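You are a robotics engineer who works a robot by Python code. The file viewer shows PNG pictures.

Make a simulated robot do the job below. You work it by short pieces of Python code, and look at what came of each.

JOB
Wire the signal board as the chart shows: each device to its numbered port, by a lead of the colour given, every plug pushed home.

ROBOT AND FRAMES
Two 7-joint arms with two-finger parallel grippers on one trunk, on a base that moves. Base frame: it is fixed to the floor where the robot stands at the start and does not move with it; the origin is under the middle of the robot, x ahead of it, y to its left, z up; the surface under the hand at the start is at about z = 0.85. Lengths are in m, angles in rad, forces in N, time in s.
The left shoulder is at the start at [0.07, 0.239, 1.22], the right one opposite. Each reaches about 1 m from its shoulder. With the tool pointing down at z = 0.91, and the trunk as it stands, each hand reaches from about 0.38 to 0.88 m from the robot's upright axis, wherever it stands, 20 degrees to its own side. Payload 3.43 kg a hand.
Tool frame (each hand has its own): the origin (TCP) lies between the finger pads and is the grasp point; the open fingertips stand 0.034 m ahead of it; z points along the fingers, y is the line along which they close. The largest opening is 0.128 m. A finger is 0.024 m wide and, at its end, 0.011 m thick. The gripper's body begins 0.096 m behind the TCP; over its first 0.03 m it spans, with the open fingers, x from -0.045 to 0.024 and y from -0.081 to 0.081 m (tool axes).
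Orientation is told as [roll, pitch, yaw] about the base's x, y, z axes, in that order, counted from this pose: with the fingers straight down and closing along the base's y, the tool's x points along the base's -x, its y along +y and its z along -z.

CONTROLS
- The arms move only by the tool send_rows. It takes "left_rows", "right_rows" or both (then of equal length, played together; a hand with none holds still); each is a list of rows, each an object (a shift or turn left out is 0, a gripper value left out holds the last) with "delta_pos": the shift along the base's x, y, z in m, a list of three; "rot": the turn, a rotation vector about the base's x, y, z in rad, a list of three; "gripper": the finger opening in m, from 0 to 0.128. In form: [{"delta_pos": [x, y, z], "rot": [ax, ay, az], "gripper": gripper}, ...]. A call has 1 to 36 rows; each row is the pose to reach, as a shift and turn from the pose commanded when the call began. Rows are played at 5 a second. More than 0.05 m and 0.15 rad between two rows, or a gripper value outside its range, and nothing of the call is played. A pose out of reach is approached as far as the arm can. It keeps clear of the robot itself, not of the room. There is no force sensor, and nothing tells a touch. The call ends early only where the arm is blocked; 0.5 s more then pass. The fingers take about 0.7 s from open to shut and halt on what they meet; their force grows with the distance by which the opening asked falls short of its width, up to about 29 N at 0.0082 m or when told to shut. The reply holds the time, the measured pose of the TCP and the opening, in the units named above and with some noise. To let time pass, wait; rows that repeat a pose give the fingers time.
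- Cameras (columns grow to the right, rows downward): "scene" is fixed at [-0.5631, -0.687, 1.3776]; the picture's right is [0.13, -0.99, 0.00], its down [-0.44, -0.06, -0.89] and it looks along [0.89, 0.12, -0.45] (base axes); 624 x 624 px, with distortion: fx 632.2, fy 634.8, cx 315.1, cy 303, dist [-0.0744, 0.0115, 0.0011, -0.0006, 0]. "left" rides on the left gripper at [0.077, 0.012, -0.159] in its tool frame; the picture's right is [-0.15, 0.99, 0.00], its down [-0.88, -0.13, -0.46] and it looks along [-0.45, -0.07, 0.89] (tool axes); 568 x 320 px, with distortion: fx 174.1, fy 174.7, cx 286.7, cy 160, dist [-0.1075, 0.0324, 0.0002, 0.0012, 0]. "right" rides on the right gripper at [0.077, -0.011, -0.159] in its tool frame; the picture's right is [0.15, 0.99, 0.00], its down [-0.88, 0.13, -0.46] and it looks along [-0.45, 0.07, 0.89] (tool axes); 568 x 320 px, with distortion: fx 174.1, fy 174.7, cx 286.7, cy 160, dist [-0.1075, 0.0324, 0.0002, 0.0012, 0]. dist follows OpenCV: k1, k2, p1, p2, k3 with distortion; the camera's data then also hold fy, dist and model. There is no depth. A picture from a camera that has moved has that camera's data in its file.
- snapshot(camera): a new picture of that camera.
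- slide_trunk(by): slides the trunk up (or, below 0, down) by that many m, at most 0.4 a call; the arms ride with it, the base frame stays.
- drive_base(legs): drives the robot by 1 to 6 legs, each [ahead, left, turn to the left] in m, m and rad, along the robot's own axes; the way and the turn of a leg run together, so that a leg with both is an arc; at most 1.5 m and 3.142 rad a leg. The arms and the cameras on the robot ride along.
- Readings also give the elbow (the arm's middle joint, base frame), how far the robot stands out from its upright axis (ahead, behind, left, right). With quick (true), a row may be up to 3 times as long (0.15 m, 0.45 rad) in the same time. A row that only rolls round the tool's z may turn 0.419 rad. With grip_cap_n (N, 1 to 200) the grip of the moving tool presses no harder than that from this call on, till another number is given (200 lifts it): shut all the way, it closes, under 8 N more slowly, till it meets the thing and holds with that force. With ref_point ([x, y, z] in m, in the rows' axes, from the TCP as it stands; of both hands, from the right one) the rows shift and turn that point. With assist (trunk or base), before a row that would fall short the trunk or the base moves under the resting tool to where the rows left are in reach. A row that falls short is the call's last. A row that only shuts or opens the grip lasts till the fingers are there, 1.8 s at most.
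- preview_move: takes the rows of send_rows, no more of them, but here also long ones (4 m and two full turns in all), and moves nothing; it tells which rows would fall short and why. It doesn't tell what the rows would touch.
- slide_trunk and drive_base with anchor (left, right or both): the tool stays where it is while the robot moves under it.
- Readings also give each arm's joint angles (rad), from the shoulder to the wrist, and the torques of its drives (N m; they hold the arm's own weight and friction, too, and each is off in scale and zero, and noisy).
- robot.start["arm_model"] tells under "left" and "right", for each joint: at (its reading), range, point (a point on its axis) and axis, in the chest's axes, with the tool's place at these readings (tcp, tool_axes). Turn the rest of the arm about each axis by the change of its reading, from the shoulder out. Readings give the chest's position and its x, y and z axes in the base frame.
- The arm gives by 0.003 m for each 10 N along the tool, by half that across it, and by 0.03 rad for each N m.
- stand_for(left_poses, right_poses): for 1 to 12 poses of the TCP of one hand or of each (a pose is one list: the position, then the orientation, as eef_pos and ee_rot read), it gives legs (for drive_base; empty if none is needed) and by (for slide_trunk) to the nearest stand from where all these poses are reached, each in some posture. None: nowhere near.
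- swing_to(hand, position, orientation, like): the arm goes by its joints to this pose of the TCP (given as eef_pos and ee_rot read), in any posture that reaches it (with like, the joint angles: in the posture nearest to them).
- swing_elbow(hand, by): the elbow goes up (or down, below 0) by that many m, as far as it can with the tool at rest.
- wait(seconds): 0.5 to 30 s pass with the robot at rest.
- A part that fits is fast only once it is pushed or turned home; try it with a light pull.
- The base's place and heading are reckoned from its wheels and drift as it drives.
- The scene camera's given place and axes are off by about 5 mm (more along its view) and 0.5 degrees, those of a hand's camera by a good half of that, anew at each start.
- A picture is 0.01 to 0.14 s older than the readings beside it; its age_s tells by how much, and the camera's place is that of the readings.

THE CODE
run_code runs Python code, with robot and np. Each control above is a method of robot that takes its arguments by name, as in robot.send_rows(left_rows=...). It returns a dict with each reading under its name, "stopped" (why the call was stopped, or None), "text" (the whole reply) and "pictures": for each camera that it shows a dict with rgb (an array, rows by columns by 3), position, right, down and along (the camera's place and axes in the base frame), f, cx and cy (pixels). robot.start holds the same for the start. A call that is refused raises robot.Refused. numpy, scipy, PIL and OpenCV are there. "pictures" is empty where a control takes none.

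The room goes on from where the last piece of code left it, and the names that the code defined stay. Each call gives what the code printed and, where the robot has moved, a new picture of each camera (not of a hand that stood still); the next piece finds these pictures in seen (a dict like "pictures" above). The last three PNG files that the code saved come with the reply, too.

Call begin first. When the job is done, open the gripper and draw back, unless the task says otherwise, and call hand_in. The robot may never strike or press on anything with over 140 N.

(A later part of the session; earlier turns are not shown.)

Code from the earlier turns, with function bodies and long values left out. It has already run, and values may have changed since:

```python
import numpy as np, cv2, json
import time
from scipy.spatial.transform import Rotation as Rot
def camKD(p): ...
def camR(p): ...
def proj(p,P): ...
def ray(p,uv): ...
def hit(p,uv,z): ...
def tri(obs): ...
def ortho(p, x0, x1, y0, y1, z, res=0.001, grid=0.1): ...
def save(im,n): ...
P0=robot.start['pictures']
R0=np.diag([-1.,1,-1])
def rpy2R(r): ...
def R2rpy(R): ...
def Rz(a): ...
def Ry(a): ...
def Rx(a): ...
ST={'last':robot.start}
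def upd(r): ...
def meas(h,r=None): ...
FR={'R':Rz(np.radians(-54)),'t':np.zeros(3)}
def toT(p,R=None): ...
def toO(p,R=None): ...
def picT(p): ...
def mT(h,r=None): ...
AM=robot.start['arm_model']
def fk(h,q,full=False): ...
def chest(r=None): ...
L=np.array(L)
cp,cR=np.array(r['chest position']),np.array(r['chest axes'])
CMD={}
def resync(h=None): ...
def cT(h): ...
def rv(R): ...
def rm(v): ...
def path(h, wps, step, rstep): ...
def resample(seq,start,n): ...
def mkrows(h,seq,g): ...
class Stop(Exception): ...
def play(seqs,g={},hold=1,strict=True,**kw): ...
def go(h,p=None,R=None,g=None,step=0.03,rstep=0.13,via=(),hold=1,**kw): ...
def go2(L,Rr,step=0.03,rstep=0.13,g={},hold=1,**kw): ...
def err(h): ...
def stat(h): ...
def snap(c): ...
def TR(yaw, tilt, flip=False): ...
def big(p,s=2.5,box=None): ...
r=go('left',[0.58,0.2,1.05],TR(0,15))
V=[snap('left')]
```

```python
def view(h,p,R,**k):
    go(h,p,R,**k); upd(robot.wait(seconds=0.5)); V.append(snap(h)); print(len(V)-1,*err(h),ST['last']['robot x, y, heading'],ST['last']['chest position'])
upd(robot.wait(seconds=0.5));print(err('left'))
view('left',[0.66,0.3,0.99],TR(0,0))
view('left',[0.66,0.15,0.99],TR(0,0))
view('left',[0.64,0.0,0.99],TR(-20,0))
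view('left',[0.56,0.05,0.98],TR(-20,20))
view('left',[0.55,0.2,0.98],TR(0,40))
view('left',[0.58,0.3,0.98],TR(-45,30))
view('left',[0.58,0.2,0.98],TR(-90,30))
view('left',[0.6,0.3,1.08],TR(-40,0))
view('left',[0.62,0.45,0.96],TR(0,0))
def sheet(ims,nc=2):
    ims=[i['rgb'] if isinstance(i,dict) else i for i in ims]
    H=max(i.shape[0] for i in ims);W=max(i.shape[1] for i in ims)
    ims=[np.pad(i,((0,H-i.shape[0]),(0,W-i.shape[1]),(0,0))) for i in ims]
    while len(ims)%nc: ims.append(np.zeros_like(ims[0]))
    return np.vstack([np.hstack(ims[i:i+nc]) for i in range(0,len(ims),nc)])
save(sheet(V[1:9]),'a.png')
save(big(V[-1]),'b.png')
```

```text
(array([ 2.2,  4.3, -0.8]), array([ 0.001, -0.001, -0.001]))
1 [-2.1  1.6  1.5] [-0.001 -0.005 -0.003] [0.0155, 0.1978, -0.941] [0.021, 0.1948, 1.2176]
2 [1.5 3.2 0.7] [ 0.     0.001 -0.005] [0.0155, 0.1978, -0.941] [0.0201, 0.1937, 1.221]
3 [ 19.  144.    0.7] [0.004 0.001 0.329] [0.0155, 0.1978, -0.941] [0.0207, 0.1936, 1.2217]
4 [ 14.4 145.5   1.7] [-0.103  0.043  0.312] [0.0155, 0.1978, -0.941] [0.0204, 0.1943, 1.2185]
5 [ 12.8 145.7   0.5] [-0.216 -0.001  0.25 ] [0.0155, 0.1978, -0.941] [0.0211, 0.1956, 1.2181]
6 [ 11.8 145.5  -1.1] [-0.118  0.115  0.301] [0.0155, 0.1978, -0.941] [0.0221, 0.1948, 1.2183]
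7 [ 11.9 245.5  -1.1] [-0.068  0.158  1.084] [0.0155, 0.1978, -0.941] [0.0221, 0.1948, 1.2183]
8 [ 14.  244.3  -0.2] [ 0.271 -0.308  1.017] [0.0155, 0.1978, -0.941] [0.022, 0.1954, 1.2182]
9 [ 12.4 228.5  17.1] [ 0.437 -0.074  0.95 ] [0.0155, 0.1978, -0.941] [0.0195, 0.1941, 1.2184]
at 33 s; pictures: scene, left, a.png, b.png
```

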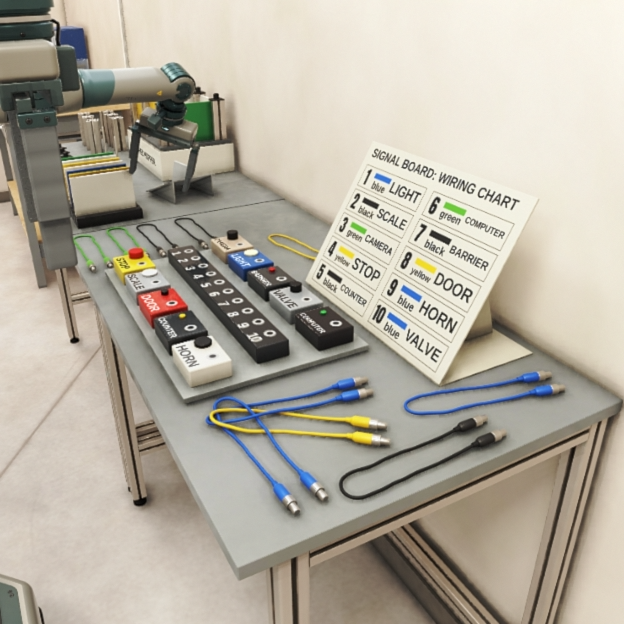

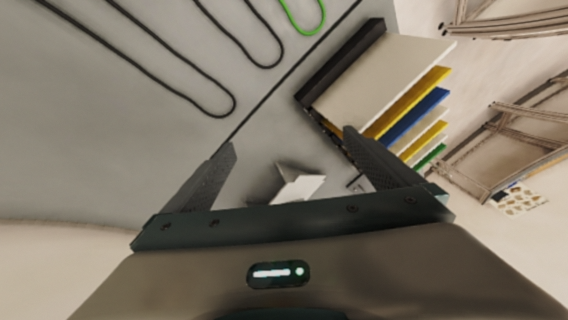

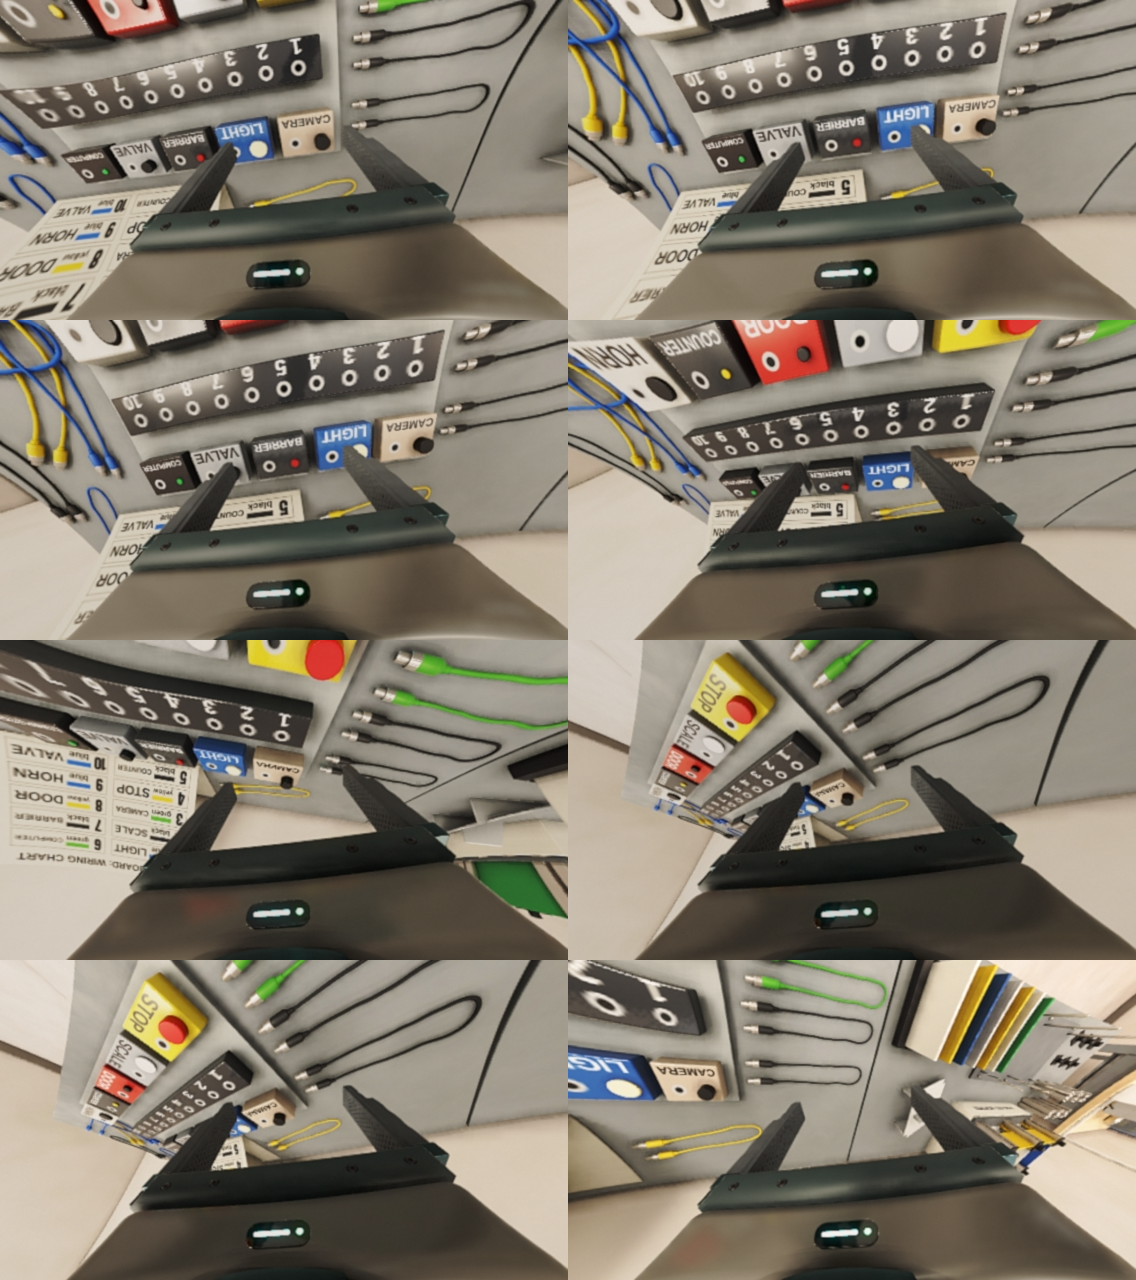

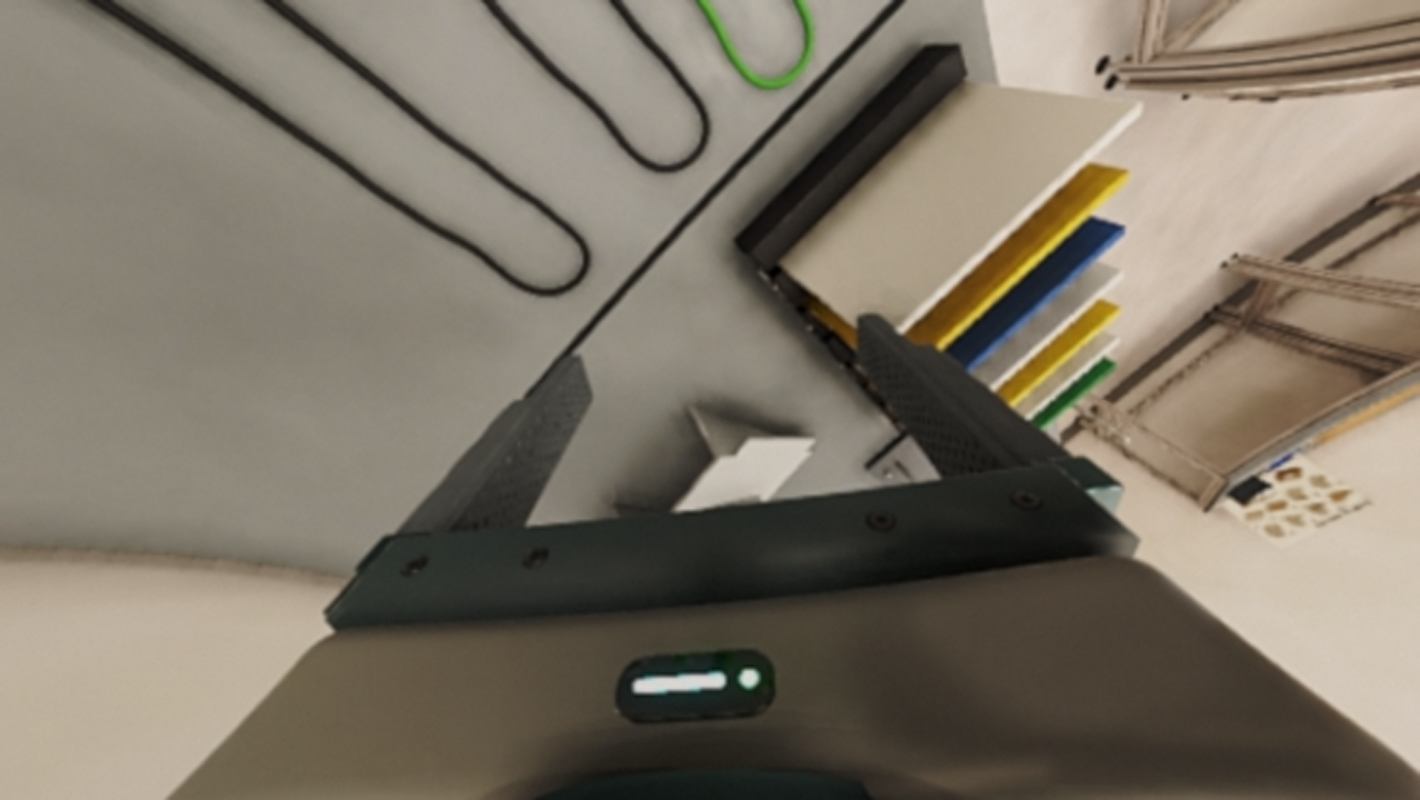

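```python
resync()
stat('left')
r=go('left',cT('left')[0]+[0,-0.08,0.1])
print(r['text'])
a=P0['scene']['rgb'];b=snap('scene')['rgb']
save(np.hstack([big(a,3,(40,130,260,290)),big(b,3,(40,130,260,290))]),'a.png')
seq=path('left',[(np.array([0.66,0.15,1.08]),TR(0,0)),(np.array([0.64,0.0,1.08]),TR(-20,0))],0.045,0.14)
r=robot.preview_move(left_rows=mkrows('left',seq,None));print(r)
```

```text
left p [0.6324 0.6785 0.9771] z [-0.1282  0.3932 -0.9105] x [-0.5862 -0.7706 -0.2503] w 0.128 err [0. 0. 0.] [0. 0. 0.] q [1.539, 0.374, -1.602, 0.194, -1.953, 1.59, -2.351] elb [0.3286 0.4961 1.2036]
clock: 35.3
left_eef_pos: [0.8564, -0.1564, 1.0712]
left_ee_rot: [0.319, -0.246, -0.012]
left_width: 0.128
left_joint angles: [1.674, 0.475, -1.58, 0.637, -1.916, 1.831, -2.072]
left_joint torques: [31.35, -3.84, 5.26, -0.66, -0.54, 0.26, -0.56]
left_elbow: [0.6218, 0.0593, 1.2566]
right_eef_pos: [-0.0479, -0.3734, 1.2029]
right_ee_rot: [0.0, 0.001, -0.943]
right_width: 0.1281
right_joint angles: [-0.173, 2.178, 0.438, 2.117, -0.948, 1.436, -2.449]
right_joint torques: [13.89, 13.04, 5.59, -4.74, 0.0, 0.17, 0.0]
right_elbow: [-0.3683, -0.2569, 1.4643]
left joints allow a turn about the tool's z of: [0.873, -5.236]
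trunk travel left (down, up): [-0.7, 0.24]
robot x, y, heading: [0.0155, 0.1978, -0.941]
stands out: [0.863, 0.299, 0.53, 0.672]
chest position: [0.0216, 0.194, 1.2178]
chest axes: [[0.5858, -0.8105, -0.0039], [0.8105, 0.5858, 0.0004], [0.0019, -0.0034, 1.0]]
{'stopped': None, 'text': 'left hand would fall short: row 10, 11, 12, 13, 14 (row 10: the arm is stretched; short by 0.009 m and 0.017 rad; no clear posture reaches the last pose from here; it does with the base 0.071 m ahead and -0.071 to the left and the trunk moved by 0.15; it does with the tool turned by [-0.506, -0.14, 0.017] rad about the base axes; with assist the robot looks for a place from which the rows are in reach)', 'left hand would fall short': 'row 10, 11, 12, 13, 14 (row 10: the arm is stretched; short by 0.009 m and 0.017 rad; no clear posture reaches the last pose from here; it does with the base 0.071 m ahead and -0.071 to the left and the trunk moved by 0.15; it does with the tool turned by [-0.506, -0.14, 0.017] rad about the base axes; with assist the robot looks for a place from which the rows are in reach)', 'pictures': {}}
at 35 s; pictures: scene, left, a.png
```

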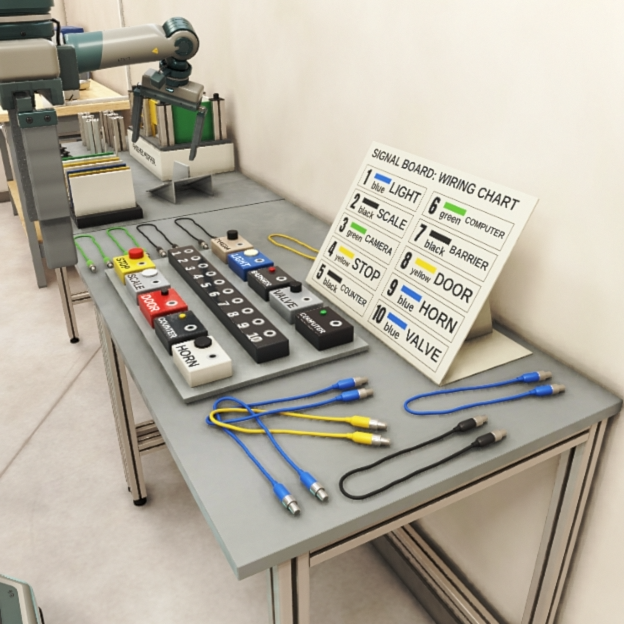

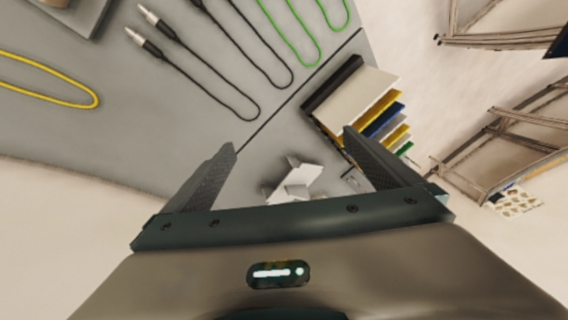

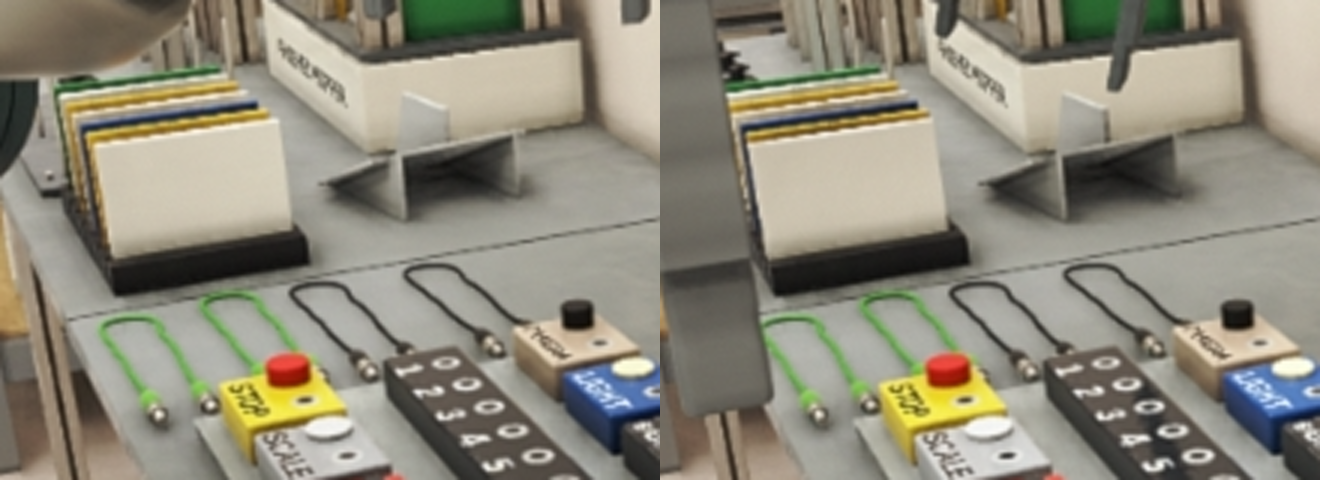

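```python
def play(seqs,g={},hold=1,strict=True,tol=0.015,pre=True,**kw):
    n=max(len(s) for s in seqs.values())
    seqs={h:resample(s,CMD[h],n) for h,s in seqs.items()}
    seqs={h:s+[s[-1]]*hold for h,s in seqs.items()};n+=hold
    i=0
    while i<n:
        j=min(n,i+36)
        for h,s in seqs.items():
            acc=0;prev=CMD[h][1]
            for k in range(i,j):
                acc+=np.linalg.norm(rv(s[k][1]@prev.T));prev=s[k][1]
                if acc>2.9: j=k;break
        a={h+'_rows':mkrows(h,s[i:j],g.get(h)) for h,s in seqs.items()}
        if pre:
            pv=robot.preview_move(**a)
            if 'fall short' in pv['text']: raise Stop('PREVIEW (rows %d..%d of %d) '%(i,j,n)+pv['text'])
        r=upd(robot.send_rows(**a,**kw))
        odd=[l for l in r['text'].split('\n') if 'short' in l]
        bad=r['stopped'] or odd
        for h,s in seqs.items():
            p,R=meas(h)
            if np.linalg.norm(p-s[j-1][0])>tol or np.linalg.norm(rv(R@s[j-1][1].T))>0.1: bad=bad or 'off by %s %s'%(FR['R'].T@(p-s[j-1][0]),rv(R@s[j-1][1].T))
        if bad:
            print('STOPPED:',bad)
            for h in seqs: resync(h)
            if strict: raise Stop(str(bad))
            return r
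        for h,s in seqs.items(): CMD[h]=s[j-1]
        i=j
    return r
SC=snap('scene')
names=['P%d'%i for i in range(1,11)]+['STOP','SCALE','DOOR','COUNTER','HORN','CAMERA','LIGHT','BARRIER','VALVE','COMPUTER']
sc={'P1':(470,627),'P10':(675,833),'STOP':(353,658),'COUNTER':(475,820),'LIGHT':(647,651),'COMPUTER':(838,808)}
l0={'P1':(895,209),'P10':(359,300),'STOP':(879,22),'COUNTER':(362,126),'LIGHT':(738,358),'COMPUTER':(414,406)}
T0={}
for k in sc:
    X,e=tri([(SC,(np.array(sc[k])+.5)/2.5-.5),(V[0],(np.array(l0[k])+.5)/2.5-.5)]);print(k,X,e);T0[k]=X
save(ortho(V[0],0.35,0.85,-0.2,0.55,0.895,0.0006),'a.png')
```

```text
P1 [0.5722 0.331  0.8926] [[1.2, -0.5], [0.2, -1.8]]
P10 [ 0.574  -0.0646  0.8925] [[0.3, -0.2], [-0.1, -0.3]]
STOP [0.4698 0.3132 0.8915] [[1.3, -0.1], [0.6, -2.4]]
COUNTER [0.4706 0.0131 0.8915] [[1.2, -0.3], [-0.5, -1.5]]
LIGHT [0.6781 0.2127 0.8934] [[0.6, -0.5], [-0.1, -0.8]]
COMPUTER [ 0.6799 -0.0857  0.8932] [[0.3, -0.3], [-0.0, -0.3]]
at 35 s; pictures: a.png
```

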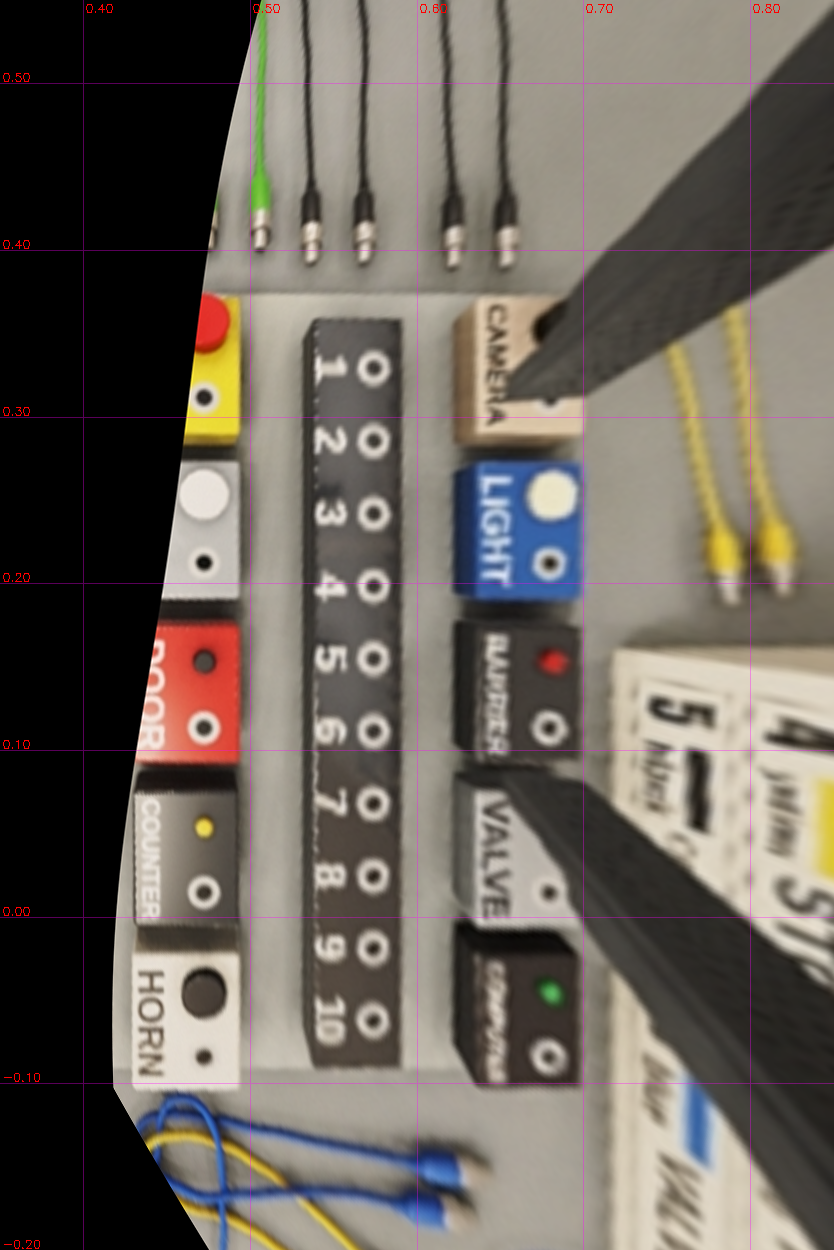

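```python
SOCK={'P%d'%i:np.array([0.573,0.331-0.044*(i-1),0.892]) for i in range(1,11)}
for k,(a,b) in enumerate(zip(['STOP','SCALE','DOOR','COUNTER','HORN'],['CAMERA','LIGHT','BARRIER','VALVE','COMPUTER'])):
    SOCK[a]=np.array([0.470,0.313-0.1*k,0.892]);SOCK[b]=np.array([0.679,0.313-0.1*k,0.892])
RG=np.array(AM['left']['range'])
def ik1(h,P,R,q0,it=60,marg=0.05):
    q=np.clip(np.array(q0,float),RG[:,0]+marg,RG[:,1]-marg)
    for _ in range(it):
        p,Rt,pts,ax=fk(h,q,True);e=np.r_[P-p,0.3*rv(R@Rt.T)]
        if np.linalg.norm(e)<2e-4: return q
        J=np.vstack([np.cross(ax,p-pts).T,0.3*ax.T])
        dq=J.T@np.linalg.solve(J@J.T+1e-3*np.eye(6),e)
        lock=((q<=RG[:,0]+marg+1e-6)&(dq<0))|((q>=RG[:,1]-marg-1e-6)&(dq>0))
        if lock.any():
            J[:,lock]=0;dq=J.T@np.linalg.solve(J@J.T+1e-3*np.eye(6),e)
        dq*=min(1,0.4/np.abs(dq).max());q=np.clip(q+dq,RG[:,0]+marg,RG[:,1]-marg)
    return None
rng=np.random.default_rng(0)
def toChest(stand,p,R):
    Rc=Rz(np.radians(stand[2]));c=np.array([stand[0],stand[1],stand[3]])+Rc@[0.005,0,0]
    return Rc.T@(np.asarray(p)-c),Rc.T@R
def qm(q): return float(np.min(np.minimum(q-RG[:,0],RG[:,1]-q)))
def iks(h,stand,p,R,n=12,seeds=None):
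    P,Rr=toChest(stand,p,R);out=[]
    for q0 in (seeds if seeds is not None else [rng.uniform(RG[:,0],RG[:,1]) for _ in range(n)]):
        q=ik1(h,P,Rr,q0)
        if q is not None: out.append(q)
    return sorted(out,key=lambda q:-qm(q))
def standnow():
    r=ST['last'];x,y,a=r['robot x, y, heading'];p=toT([x,y,0]);hd=np.degrees(a-np.arctan2(FR['R'][1,0],FR['R'][0,0]))
    return np.array([p[0],p[1],hd,r['chest position'][2]])
print(standnow())
qL=AM['left']['at']
t0=time.time()
for stand in [(-0.05,0.1,0,1.22),(0.0,0.1,0,1.22),(0.0,0.1,0,1.35),(0.05,0.1,0,1.4)]:
    print(stand)
    for nm,p,R in [('pickL near',(0.39,0.46,0.885),TR(-90,45,True)),('pickL far',(0.65,0.46,0.885),TR(-90,45,True)),('pickY',(0.8,0.26,0.885),TR(-80,45,True)),
       ('STOP',SOCK['STOP']+[-.024,0,.042],TR(0,45)),('HORN',SOCK['HORN']+[-.024,0,.042],TR(0,45)),('CAMERA',SOCK['CAMERA']+[-.024,0,.042],TR(0,45)),('COMP',SOCK['COMPUTER']+[-.024,0,.042],TR(0,45))]:
        s=iks('left',stand,p,R,seeds=[qL,np.array(qL)+[0,0,0,0,0,0,1.6]]+[np.array(qL)+rng.normal(0,.6,7) for _ in range(6)])
        print('  ',nm,len(s),(np.round(s[0],2),round(qm(s[0]),2)) if s else None)
print(time.time()-t0)
```

```text
[-0.1509  0.1288  0.0847  1.2178]
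(-0.05, 0.1, 0, 1.22)
   pickL near 7 (array([ 0.9 ,  1.42, -1.3 ,  1.92, -0.97,  0.97, -1.44]), 0.59)
   pickL far 8 (array([ 1.39,  0.82, -1.76,  0.95, -0.65,  1.25, -1.73]), 0.75)
   pickY 0 None
   STOP 0 None
   HORN 8 (array([ 1.54, -0.26, -1.89,  1.86, -2.33,  1.74, -0.96]), 0.14)
   CAMERA 8 (array([ 1.63,  0.72, -2.  ,  1.97, -2.54,  1.1 , -1.5 ]), 0.32)
   COMP 8 (array([ 1.44, -0.16, -1.74,  1.33, -2.46,  1.4 , -1.49]), 0.24)
(0.0, 0.1, 0, 1.22)
   pickL near 8 (array([ 1.49,  1.52, -1.99,  2.05, -0.93,  0.86, -1.5 ]), 0.47)
   pickL far 8 (array([ 1.38,  0.97, -1.74,  1.21, -0.71,  1.15, -1.65]), 0.82)
   pickY 8 (array([ 1.2 ,  0.47, -1.22,  0.85, -1.19,  1.16, -1.25]), 0.81)
   STOP 0 None
   HORN 8 (array([ 1.48, -0.3 , -1.86,  1.95, -2.34,  1.87, -0.89]), 0.1)
   CAMERA 8 (array([ 1.65,  0.75, -2.04,  2.13, -2.6 ,  1.18, -1.41]), 0.26)
   COMP 8 (array([ 1.35, -0.14, -1.64,  1.49, -2.57,  1.58, -1.48]), 0.26)
(0.0, 0.1, 0, 1.35)
   pickL near 8 (array([ 0.17,  1.29, -0.77,  1.83, -1.13,  0.9 , -1.58]), 0.68)
   pickL far 8 (array([ 1.12,  0.83, -1.62,  0.95, -0.72,  1.14, -1.85]), 0.87)
   pickY 5 (array([ 1.11,  0.24, -1.16,  0.33, -1.15,  1.17, -1.65]), 0.29)
   STOP 0 None
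   HORN 8 (array([ 1.22, -0.29, -2.03,  1.78, -2.61,  1.79, -0.93]), 0.11)
   CAMERA 0 None
   COMP 8 (array([ 1.25, -0.19, -1.89,  1.32, -2.63,  1.36, -1.33]), 0.22)
(0.05, 0.1, 0, 1.4)
   pickL near 8 (array([ 0.36,  1.34, -1.21,  1.82, -0.98,  0.68, -1.8 ]), 0.69)
   pickL far 7 (array([ 1.  ,  0.89, -1.59,  1.06, -0.74,  1.04, -1.89]), 0.97)
   pickY 8 (array([ 1.17,  0.4 , -1.91,  0.69, -0.44,  0.84, -1.73]), 0.66)
   STOP 0 None
   HORN 7 (array([ 1.06, -0.31, -2.09,  1.75, -2.73,  1.85, -0.91]), 0.09)
   CAMERA 0 None
   COMP 8 (array([ 1.18, -0.2 , -1.97,  1.36, -2.69,  1.4 , -1.22]), 0.17)
4.273706436157227
at 35 s; pictures: none, as the robot has not moved
```

```python
def rmap(h,R,z,cz,xs,ys,seeds):
    for x in xs:
        row=[]
        for y in ys:
            s=iks(h,(0,0,0,cz),(x,y,z),R,seeds=seeds)
            row.append('%4.2f'%qm(s[0]) if s else '  - ')
        print('  x=%.2f '%x,' '.join(row))
qL=np.array(qL)
seeds=[qL,np.array([0.9,1.42,-1.3,1.92,-0.97,0.97,-1.44]),np.array([0.5,0.3,-0.5,1.6,-2.0,0.5,-1.4]),np.array([0.3,0.3,-0.3,1.6,0,-0.5,2.5])]
ys=[0.4,0.3,0.2,0.1,0,-0.1,-0.2]
t0=time.time()
for hd,cz in [(0,1.22),(0,1.1),(-25,1.22),(-45,1.22),(-90,1.22)]:
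    print('ins heading',hd,'chest',cz,ys);rmap('left',TR(hd,45),0.935,cz,[0.4,0.5,0.6,0.7,0.8,0.9],ys,seeds)
seeds=[np.array([0.9,1.42,-1.3,1.92,-0.97,0.97,-1.44]),np.array([0.9,1.0,-1.3,1.5,-1.5,1.3,0.5]),np.array([0.5,0.3,-0.5,1.6,-2.0,0.5,1.4])]
for hd,cz in [(-90,1.22),(0,1.22)]:
    print('pick heading',hd,'chest',cz,ys);rmap('left',TR(hd,45,True),0.885,cz,[0.4,0.5,0.6,0.7,0.8,0.9],ys,seeds)
print(time.time()-t0)
```

```text
ins heading 0 chest 1.22 [0.4, 0.3, 0.2, 0.1, 0, -0.1, -0.2]
  x=0.40    -    -    -    -    -  0.07   - 
  x=0.50  0.05   -    -    -  0.15 0.20 0.14
  x=0.60  0.31 0.23 0.22 0.24 0.31 0.38 0.20
  x=0.70  0.61 0.53 0.53 0.47 0.39 0.38 0.21
  x=0.80  0.97 0.89 0.82 0.71 0.61 0.39 0.12
  x=0.90  1.00 1.00 0.85 0.67 0.46 0.18   - 
ins heading 0 chest 1.1 [0.4, 0.3, 0.2, 0.1, 0, -0.1, -0.2]
  x=0.40    -    -    -    -    -  0.10   - 
  x=0.50    -    -    -    -  0.14 0.21 0.15
  x=0.60  0.26 0.17 0.16 0.24 0.32 0.34 0.22
  x=0.70  0.56 0.48 0.48 0.51 0.49 0.47 0.22
  x=0.80  0.91 0.78 0.66 0.56 0.54 0.41 0.14
  x=0.90  1.06 0.96 0.87 0.69 0.49 0.22   - 
ins heading -25 chest 1.22 [0.4, 0.3, 0.2, 0.1, 0, -0.1, -0.2]
  x=0.40    -    -    -    -    -  0.10 0.19
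  x=0.50  0.21 0.05   -    -  0.11 0.23 0.31
  x=0.60  0.46 0.32 0.26 0.28 0.37 0.51 0.39
  x=0.70  0.51 0.63 0.58 0.59 0.67 0.62 0.39
  x=0.80  0.32 0.35 0.66 0.79 0.75 0.54 0.30
  x=0.90  0.05 0.51 0.31 0.47 0.56 0.34   - 
ins heading -45 chest 1.22 [0.4, 0.3, 0.2, 0.1, 0, -0.1, -0.2]
  x=0.40  0.17   -    -    -    -  0.05 0.28
  x=0.50  0.25 0.20 0.09 0.07 0.13 0.27 0.48
  x=0.60  0.05 0.05 0.37 0.36 0.42 0.54 0.51
  x=0.70  0.06 0.05 0.05 0.29 0.49 0.61 0.48
  x=0.80  0.26 0.05 0.05   -  0.12 0.25 0.28
  x=0.90    -  0.22 0.05 0.05 0.05 0.07   - 
ins heading -90 chest 1.22 [0.4, 0.3, 0.2, 0.1, 0, -0.1, -0.2]
  x=0.40  0.53 0.32 0.18 0.12 0.05 0.13 0.27
  x=0.50  0.79 0.60 0.47 0.42 0.22 0.17 0.23
  x=0.60  0.75 0.93 0.81 0.75 0.59 0.42 0.35
  x=0.70  0.59 0.79 0.93 0.91 0.85 0.67 0.46
  x=0.80    -    -  0.58 0.69 0.61 0.38   - 
  x=0.90    -    -    -    -    -    -    - 
pick heading -90 chest 1.22 [0.4, 0.3, 0.2, 0.1, 0, -0.1, -0.2]
  x=0.40  0.58 0.38 0.24 0.18 0.20 0.30 0.47
  x=0.50  0.84 0.65 0.52 0.47 0.49 0.58 0.62
  x=0.60  0.72 0.86 0.86 0.80 0.82 0.78 0.56
  x=0.70  0.53 0.70 0.83 0.93 0.83 0.64 0.42
  x=0.80    -    -  0.45 0.59 0.55   -    - 
  x=0.90    -    -    -    -    -    -    - 
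pick heading 0 chest 1.22 [0.4, 0.3, 0.2, 0.1, 0, -0.1, -0.2]
  x=0.40    -    -    -    -  0.05 0.09   - 
  x=0.50  0.07   -    -  0.05 0.05 0.06 0.11
  x=0.60  0.24 0.11 0.06 0.05 0.06 0.08 0.11
  x=0.70  0.33 0.22 0.16 0.13 0.12 0.13 0.16
  x=0.80  0.48 0.33 0.25 0.21 0.20 0.21 0.10
  x=0.90  0.76 0.52 0.38 0.33 0.31 0.11   - 
22.84120488166809
at 35 s; pictures: none, as the robot has not moved
```

```python
from scipy.optimize import least_squares
from scipy.special import erf
from scipy.ndimage import map_coordinates, gaussian_filter
def gray(p):
    if 'gray' not in p: p['gray']=p['rgb'].astype(np.float32).mean(2)
    return p['gray']
RH,RO=0.0048,0.0098
def find_ring(p,X,search=0.008,dbg=False,blur=None):
    # returns pixel of the socket centre, score ; model fit in the image itself
    g=gray(p);H,W=g.shape;uv0=proj(p,X)
    if not(6<uv0[0]<W-6 and 6<uv0[1]<H-6): return None
    res=0.0005;n=int((search+0.009)/res);a=np.arange(-n,n+1)*res
    GX,GY=np.meshgrid(a,a,indexing='ij');uv=proj(p,X+np.stack([GX,GY,0*GX],-1)).astype(np.float32)
    pat=cv2.remap(g,uv[...,0],uv[...,1],cv2.INTER_CUBIC,borderMode=cv2.BORDER_REPLICATE)
    m=17;b=np.arange(-m,m+1)*res;rr=np.hypot(*np.meshgrid(b,b))
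    tm=(0.5+0.5*erf((rr-RH)/0.0018)).astype(np.float32);mask=(rr<=0.008).astype(np.float32)
    s=cv2.matchTemplate(pat,tm,cv2.TM_CCOEFF_NORMED,mask=mask);s=np.nan_to_num(s,nan=0,posinf=0,neginf=0)
    i,j=np.unravel_index(np.argmax(s),s.shape);X1=X+[a[i+m],a[j+m],0];sc=float(s[i,j])
    c=proj(p,X1);A=np.stack([(proj(p,X1+[1e-3,0,0])-proj(p,X1-[1e-3,0,0]))/2e-3,(proj(p,X1+[0,1e-3,0])-proj(p,X1-[0,1e-3,0]))/2e-3],1)
    Ai=np.linalg.inv(A);R=int(np.ceil(np.abs(A).sum(1).max()*0.013))+3
    x0,y0=int(round(c[0])),int(round(c[1]))
    xs=np.arange(x0-R,x0+R+1);ys=np.arange(y0-R,y0+R+1);SS=3
    fx=(np.arange(len(xs)*SS)+.5)/SS-.5+xs[0];fy=(np.arange(len(ys)*SS)+.5)/SS-.5+ys[0]
    FX,FY=np.meshgrid(fx,fy);PX,PY=np.meshgrid(xs,ys)
    rp=np.linalg.norm(np.stack([PX-c[0],PY-c[1]],-1)@Ai.T,axis=-1)
    ok=(rp<0.0125)&(PX>=0)&(PX<W)&(PY>=0)&(PY<H)
    if ok.sum()<25: return None
    val=g[PY[ok],PX[ok]];e=np.linalg.norm(Ai,2)/SS*0.7
    def f(t,full=False):
        r=np.linalg.norm(np.stack([FX-t[0],FY-t[1]],-1)@Ai.T,axis=-1)
        B=[]
        for rad in (RH,RO):
            im=cv2.GaussianBlur((0.5-0.5*erf((r-rad)/e)),(0,0),abs(t[2])*SS)[1::SS,1::SS];B.append(im[ok])
        M=np.c_[B[0],B[1],np.ones(len(val)),PX[ok]-c[0],PY[ok]-c[1]];w=np.linalg.lstsq(M,val,rcond=None)[0]
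        return (w,M@w-val) if full else M@w-val
    o=least_squares(f,[c[0],c[1],0.8],bounds=([c[0]-3,c[1]-3,.3],[c[0]+3,c[1]+3,2]),diff_step=None,x_scale=1,max_nfev=15)
    w,rs=f(o.x,True)
    return dict(uv=o.x[:2],sc=sc,rms=float(rs.std()),con=float(-w[0]),blur=o.x[2],sv=np.linalg.svd(A)[1]*1e-3)
def detect(p,keys=None,search=0.008):
    out={}
    for k in keys or SOCK:
        d=find_ring(p,SOCK[k],search)
        if d and d['sc']>0.75 and d['con']>60 and d['rms']<0.13*d['con'] and d['sv'][1]>0.33: out[k]=d
    return out
t0=time.time()
for i,p in enumerate(V):
    p['det']=detect(p);print(i,len(p['det']),[(k,np.round((hit(p,d['uv'],0.892)-SOCK[k])[:2]*1000,1).tolist()) for k,d in list(p['det'].items())[::3]])
print(time.time()-t0)
print([(k,round(d['sc'],2),round(d['rms'],1),round(d['con']),round(d['blur'],2)) for k,d in V[2]['det'].items()])
```

```text
0 17 [('P1', [2.1, -0.4]), ('P4', [2.0, -0.7]), ('P7', [1.8, -0.5]), ('P10', [1.7, -0.1]), ('LIGHT', [2.8, -0.9]), ('COUNTER', [2.0, -0.4])]
1 15 [('P1', [2.7, -0.3]), ('P4', [2.5, -0.6]), ('P7', [2.3, -0.7]), ('P10', [2.1, -0.6]), ('COUNTER', [2.0, -0.8])]
2 15 [('P1', [2.7, 1.1]), ('P4', [2.7, -0.0]), ('P7', [2.7, -0.6]), ('P10', [2.5, -0.8]), ('BARRIER', [4.0, -0.7])]
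3 15 [('P1', [4.2, -0.1]), ('P4', [4.0, -0.8]), ('P7', [3.8, -1.3]), ('P10', [3.4, -1.5]), ('BARRIER', [4.9, -1.5])]
4 16 [('P1', [4.2, 0.7]), ('P4', [3.7, 0.6]), ('P7', [3.2, 0.6]), ('P10', [2.6, 1.1]), ('DOOR', [3.7, 0.9]), ('HORN', [3.2, 1.2])]
5 8 [('P1', [2.8, -0.4]), ('P4', [2.6, -0.0]), ('P7', [2.2, 0.5])]
6 2 [('P1', [3.0, 0.2])]
7 2 [('P1', [3.0, 0.2])]
8 3 [('P1', [4.6, -1.6])]
9 0 []
7.4239397048950195
[('P1', 0.99, 10.1, 183, np.float64(0.9)), ('P2', 0.99, 9.8, 185, np.float64(0.93)), ('P3', 0.99, 8.6, 191, np.float64(0.92)), ('P4', 0.99, 6.7, 186, np.float64(0.8)), ('P5', 0.99, 5.9, 186, np.float64(0.83)), ('P6', 0.99, 8.1, 177, np.float64(0.89)), ('P7', 0.99, 7.0, 155, np.float64(0.87)), ('P8', 0.99, 7.4, 153, np.float64(0.87)), ('P9', 0.99, 6.7, 174, np.float64(0.96)), ('P10', 0.99, 7.6, 177, np.float64(0.95)), ('CAMERA', 0.99, 2.5, 180, np.float64(0.8)), ('LIGHT', 0.99, 4.5, 197, np.float64(0.87)), ('BARRIER', 0.99, 5.0, 193, np.float64(0.88)), ('VALVE', 0.99, 11.1, 199, np.float64(0.96)), ('COMPUTER', 0.97, 6.9, 192, np.float64(0.79))]
at 35 s; pictures: none, as the robot has not moved
```

```python
print(fk('left',qL),fk('right',qL))
def tryview(h,p,R,**k):
    try: view(h,p,R,**k)
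    except Stop as e: print('skip',str(e)[:200])
tryview('left',[0.58,0.35,1.07],TR(0,10))
tryview('left',[0.50,0.2,1.03],TR(0,0))
tryview('left',[0.52,0.1,1.0],TR(30,10))
tryview('left',[0.55,0.1,1.0],TR(-30,20))
tryview('left',[0.50,0.05,0.985],TR(-10,35))
tryview('left',[0.55,0.1,0.975],TR(0,45))
tryview('left',[0.64,0.2,0.98],TR(0,45))
tryview('left',[0.55,0.28,0.975],TR(0,45))
tryview('left',[0.55,0.25,1.02],TR(60,0))
tryview('left',[0.55,0.2,1.02],TR(90,-30))
tryview('left',[0.55,0.3,1.0],TR(90,-45))
stat('left')
save(sheet(V[10:]),'a.png')
```

```text
(array([ 0.5585,  0.0815, -0.0695]), array([[-1.    , -0.0007,  0.0059],
       [-0.0007,  1.    , -0.0013],
       [-0.0059, -0.0013, -1.    ]])) (array([ 0.5585, -0.0788, -0.0694]), array([[-1.    ,  0.0006,  0.0057],
       [ 0.0006,  1.    , -0.0008],
       [-0.0057, -0.0008, -1.    ]]))
10 [-1.4  3.  -7. ] [-0.027  0.008  0.004] [0.0155, 0.1978, -0.941] [0.0212, 0.1941, 1.2178]
11 [-3.6  1.  -5.6] [-0.027  0.01   0.001] [0.0155, 0.1978, -0.941] [0.0207, 0.1947, 1.2168]
12 [-3.7  0.3 -5.8] [-0.03  -0.005 -0.006] [0.0155, 0.1978, -0.941] [0.0195, 0.1937, 1.2186]
13 [-2.9  2.3 -6.5] [-0.02   0.024 -0.005] [0.0155, 0.1978, -0.941] [0.0207, 0.1948, 1.2169]
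14 [-2.1  1.7 -6.5] [-0.021  0.018 -0.011] [0.0155, 0.1978, -0.941] [0.0204, 0.1948, 1.2169]
15 [-2.7  1.7 -7.6] [-0.025  0.012 -0.017] [0.0155, 0.1978, -0.941] [0.0205, 0.1948, 1.2169]
16 [-3.8  4.  -6.5] [-0.025  0.012 -0.017] [0.0155, 0.1978, -0.941] [0.021, 0.195, 1.2169]
17 [-1.7  3.4 -5.8] [-0.025  0.012 -0.017] [0.0155, 0.1978, -0.941] [0.0208, 0.1948, 1.2176]
18 [-2.2  2.6 -5.8] [-0.029 -0.017  0.005] [0.0155, 0.1978, -0.941] [0.0208, 0.1943, 1.2176]
19 [-1.1  2.8 -6.2] [-0.007 -0.02   0.018] [0.0155, 0.1978, -0.941] [0.0222, 0.1943, 1.2189]
20 [-0.3  2.1 -7.1] [-0.014 -0.016  0.023] [0.0155, 0.1978, -0.941] [0.0225, 0.1947, 1.2189]
left p [0.5497 0.3021 0.9929] z [ 0.0278 -0.7163 -0.6972] x [ 0.0047 -0.6974  0.7167] w 0.128 err [-0.3  2.1 -7.1] [-0.014 -0.016  0.023] q [1.114, 0.681, -0.923, 1.408, -1.337, 1.358, -0.977] elb [0.2426 0.6215 1.0834]
at 62 s; pictures: scene, left, a.png
```

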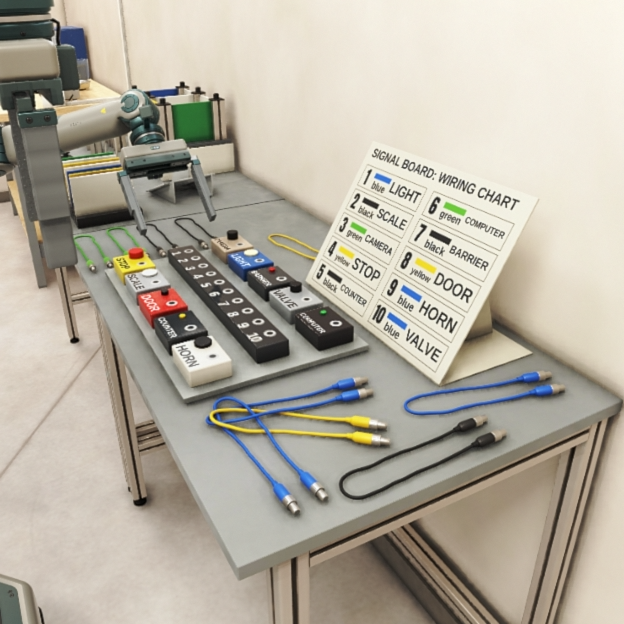

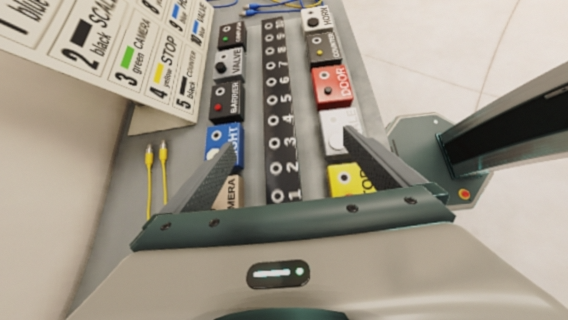

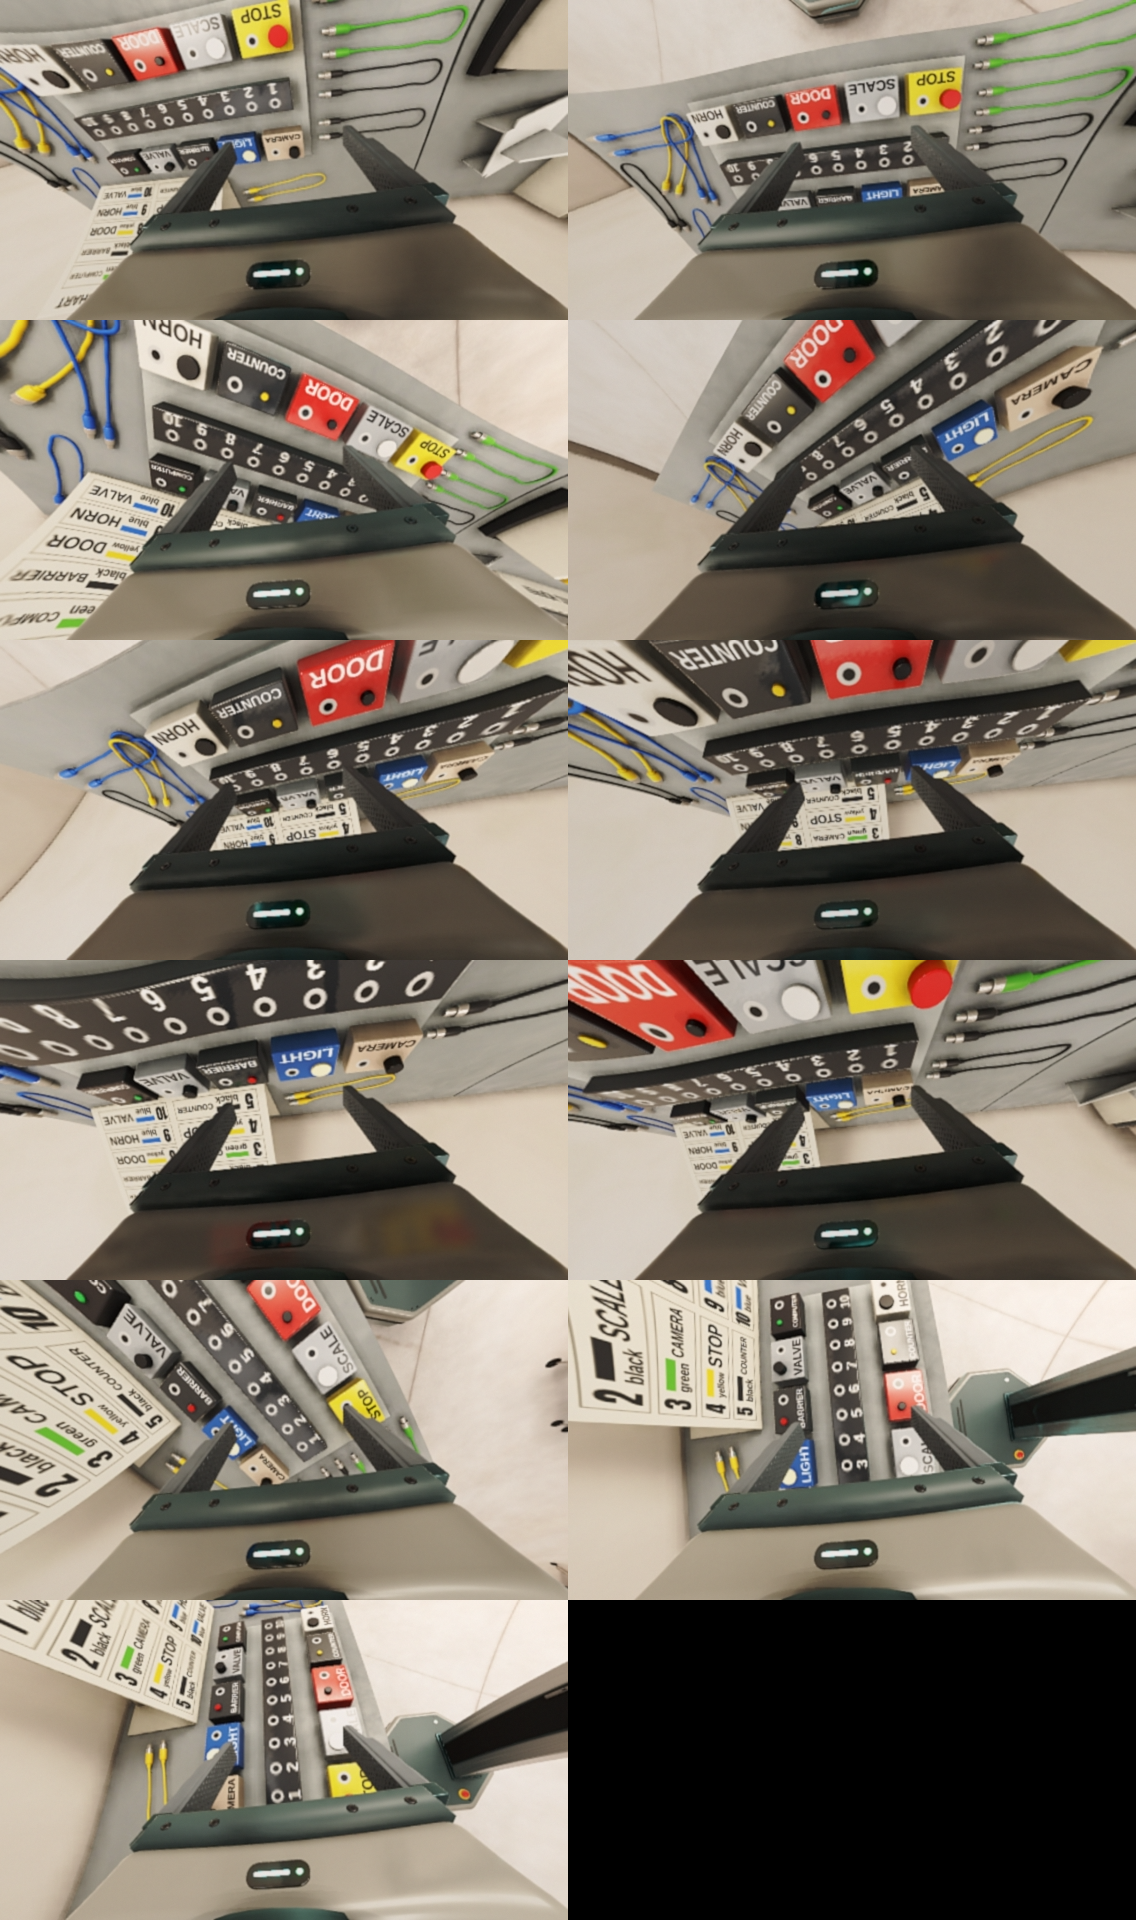

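```python
def swing(h,p,R,like=None):
    po,Ro=toO(p,R);a=dict(hand=h,position=[float(x) for x in po],orientation=[float(x) for x in R2rpy(Ro)])
    if like is not None: a['like']=[float(x) for x in like]
    r=upd(robot.swing_to(**a));upd(robot.wait(seconds=0.5));resync(h)
    if r['stopped']: print('swing stopped',r['stopped'])
    return r
resync()
go('left',[0.42,0.5,1.15],TR(30,0),via=[(np.array([0.5,0.35,1.12]),TR(90,-30))])
r=swing('right',[0.45,-0.05,1.15],TR(0,0),like=qL);stat('right')
n0=len(V)
tryview('right',[0.58,-0.05,1.07],TR(0,10))
tryview('right',[0.50,0.05,1.03],TR(0,0))
tryview('right',[0.62,0.05,1.0],TR(0,0))
tryview('right',[0.52,0.15,1.0],TR(-30,10))
tryview('right',[0.55,0.15,1.0],TR(30,20))
tryview('right',[0.50,0.2,0.985],TR(10,35))
tryview('right',[0.55,0.15,0.98],TR(0,45))
tryview('right',[0.62,0.05,0.98],TR(0,45))
tryview('right',[0.52,-0.03,0.98],TR(20,45))
tryview('right',[0.55,0.0,1.02],TR(-60,0))
tryview('right',[0.55,0.05,1.02],TR(-90,-30))
tryview('right',[0.55,-0.05,1.0],TR(-90,-45))
stat('right')
for i,p in enumerate(V):
    if 'det' not in p: p['det']=detect(p)
print([len(p['det']) for p in V])
```

```text
right p [ 0.4493 -0.0508  1.1488] z [-0.005 -0.    -1.   ] x [-1.     -0.0005  0.005 ] w 0.1281 err [0. 0. 0.] [0. 0. 0.] q [1.796, 0.625, -1.45, 1.717, -1.347, 1.791, -2.016] elb [ 0.2745 -0.3326  1.3073]
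21 [0.7 1.  0.8] [-0.002 -0.003  0.001] [0.0155, 0.1978, -0.941] [0.0238, 0.196, 1.2222]
22 [-0.9 -0.2  0.5] [-0.005 -0.008 -0.002] [0.0155, 0.1978, -0.941] [0.0253, 0.1946, 1.2211]
23 [0.2 0.8 0.2] [-0.006 -0.007 -0.002] [0.0155, 0.1978, -0.941] [0.0257, 0.1945, 1.2211]
24 [-0.9  3.1  1. ] [-0.007 -0.003 -0.001] [0.0155, 0.1978, -0.941] [0.0234, 0.1953, 1.2211]
25 [0.2 1.4 0.1] [ 0.001 -0.    -0.005] [0.0155, 0.1978, -0.941] [0.0231, 0.1952, 1.2211]
26 [1.4 1.6 1.9] [-0.001 -0.001 -0.002] [0.0155, 0.1978, -0.941] [0.0233, 0.1955, 1.2211]
27 [0.1 1.6 0.6] [-0.003 -0.003  0.003] [0.0155, 0.1978, -0.941] [0.0232, 0.1954, 1.2211]
28 [0.3 0.7 1.6] [-0.003 -0.002  0.004] [0.0155, 0.1978, -0.941] [0.0228, 0.195, 1.2211]
29 [0.6 0.1 1.3] [ 0.001 -0.005  0.001] [0.0155, 0.1978, -0.941] [0.0232, 0.1948, 1.2218]
30 [ 1.2  1.5 -0.7] [-0.006 -0.001 -0.   ] [0.0155, 0.1978, -0.941] [0.0239, 0.1945, 1.2193]
31 [ 0.1 -0.8  1.2] [-0.007  0.003 -0.001] [0.0155, 0.1978, -0.941] [0.0236, 0.1945, 1.2193]
32 [0.1 0.  2. ] [-0.006  0.004  0.002] [0.0155, 0.1978, -0.941] [0.0223, 0.1946, 1.2188]
right p [ 0.5501 -0.05    1.002 ] z [-0.0038  0.7026 -0.7116] x [0.0012 0.7116 0.7026] w 0.1281 err [0.1 0.  2. ] [-0.006  0.004  0.002] q [1.314, 0.742, -1.244, 1.368, -1.121, 1.257, -1.063] elb [ 0.2494 -0.3735  1.1437]
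[17, 15, 15, 15, 16, 8, 2, 2, 3, 0, 14, 11, 15, 14, 12, 13, 12, 8, 13, 13, 11, 16, 12, 16, 14, 13, 12, 12, 10, 5, 12, 15, 10]
at 102 s; pictures: scene, right, left
```

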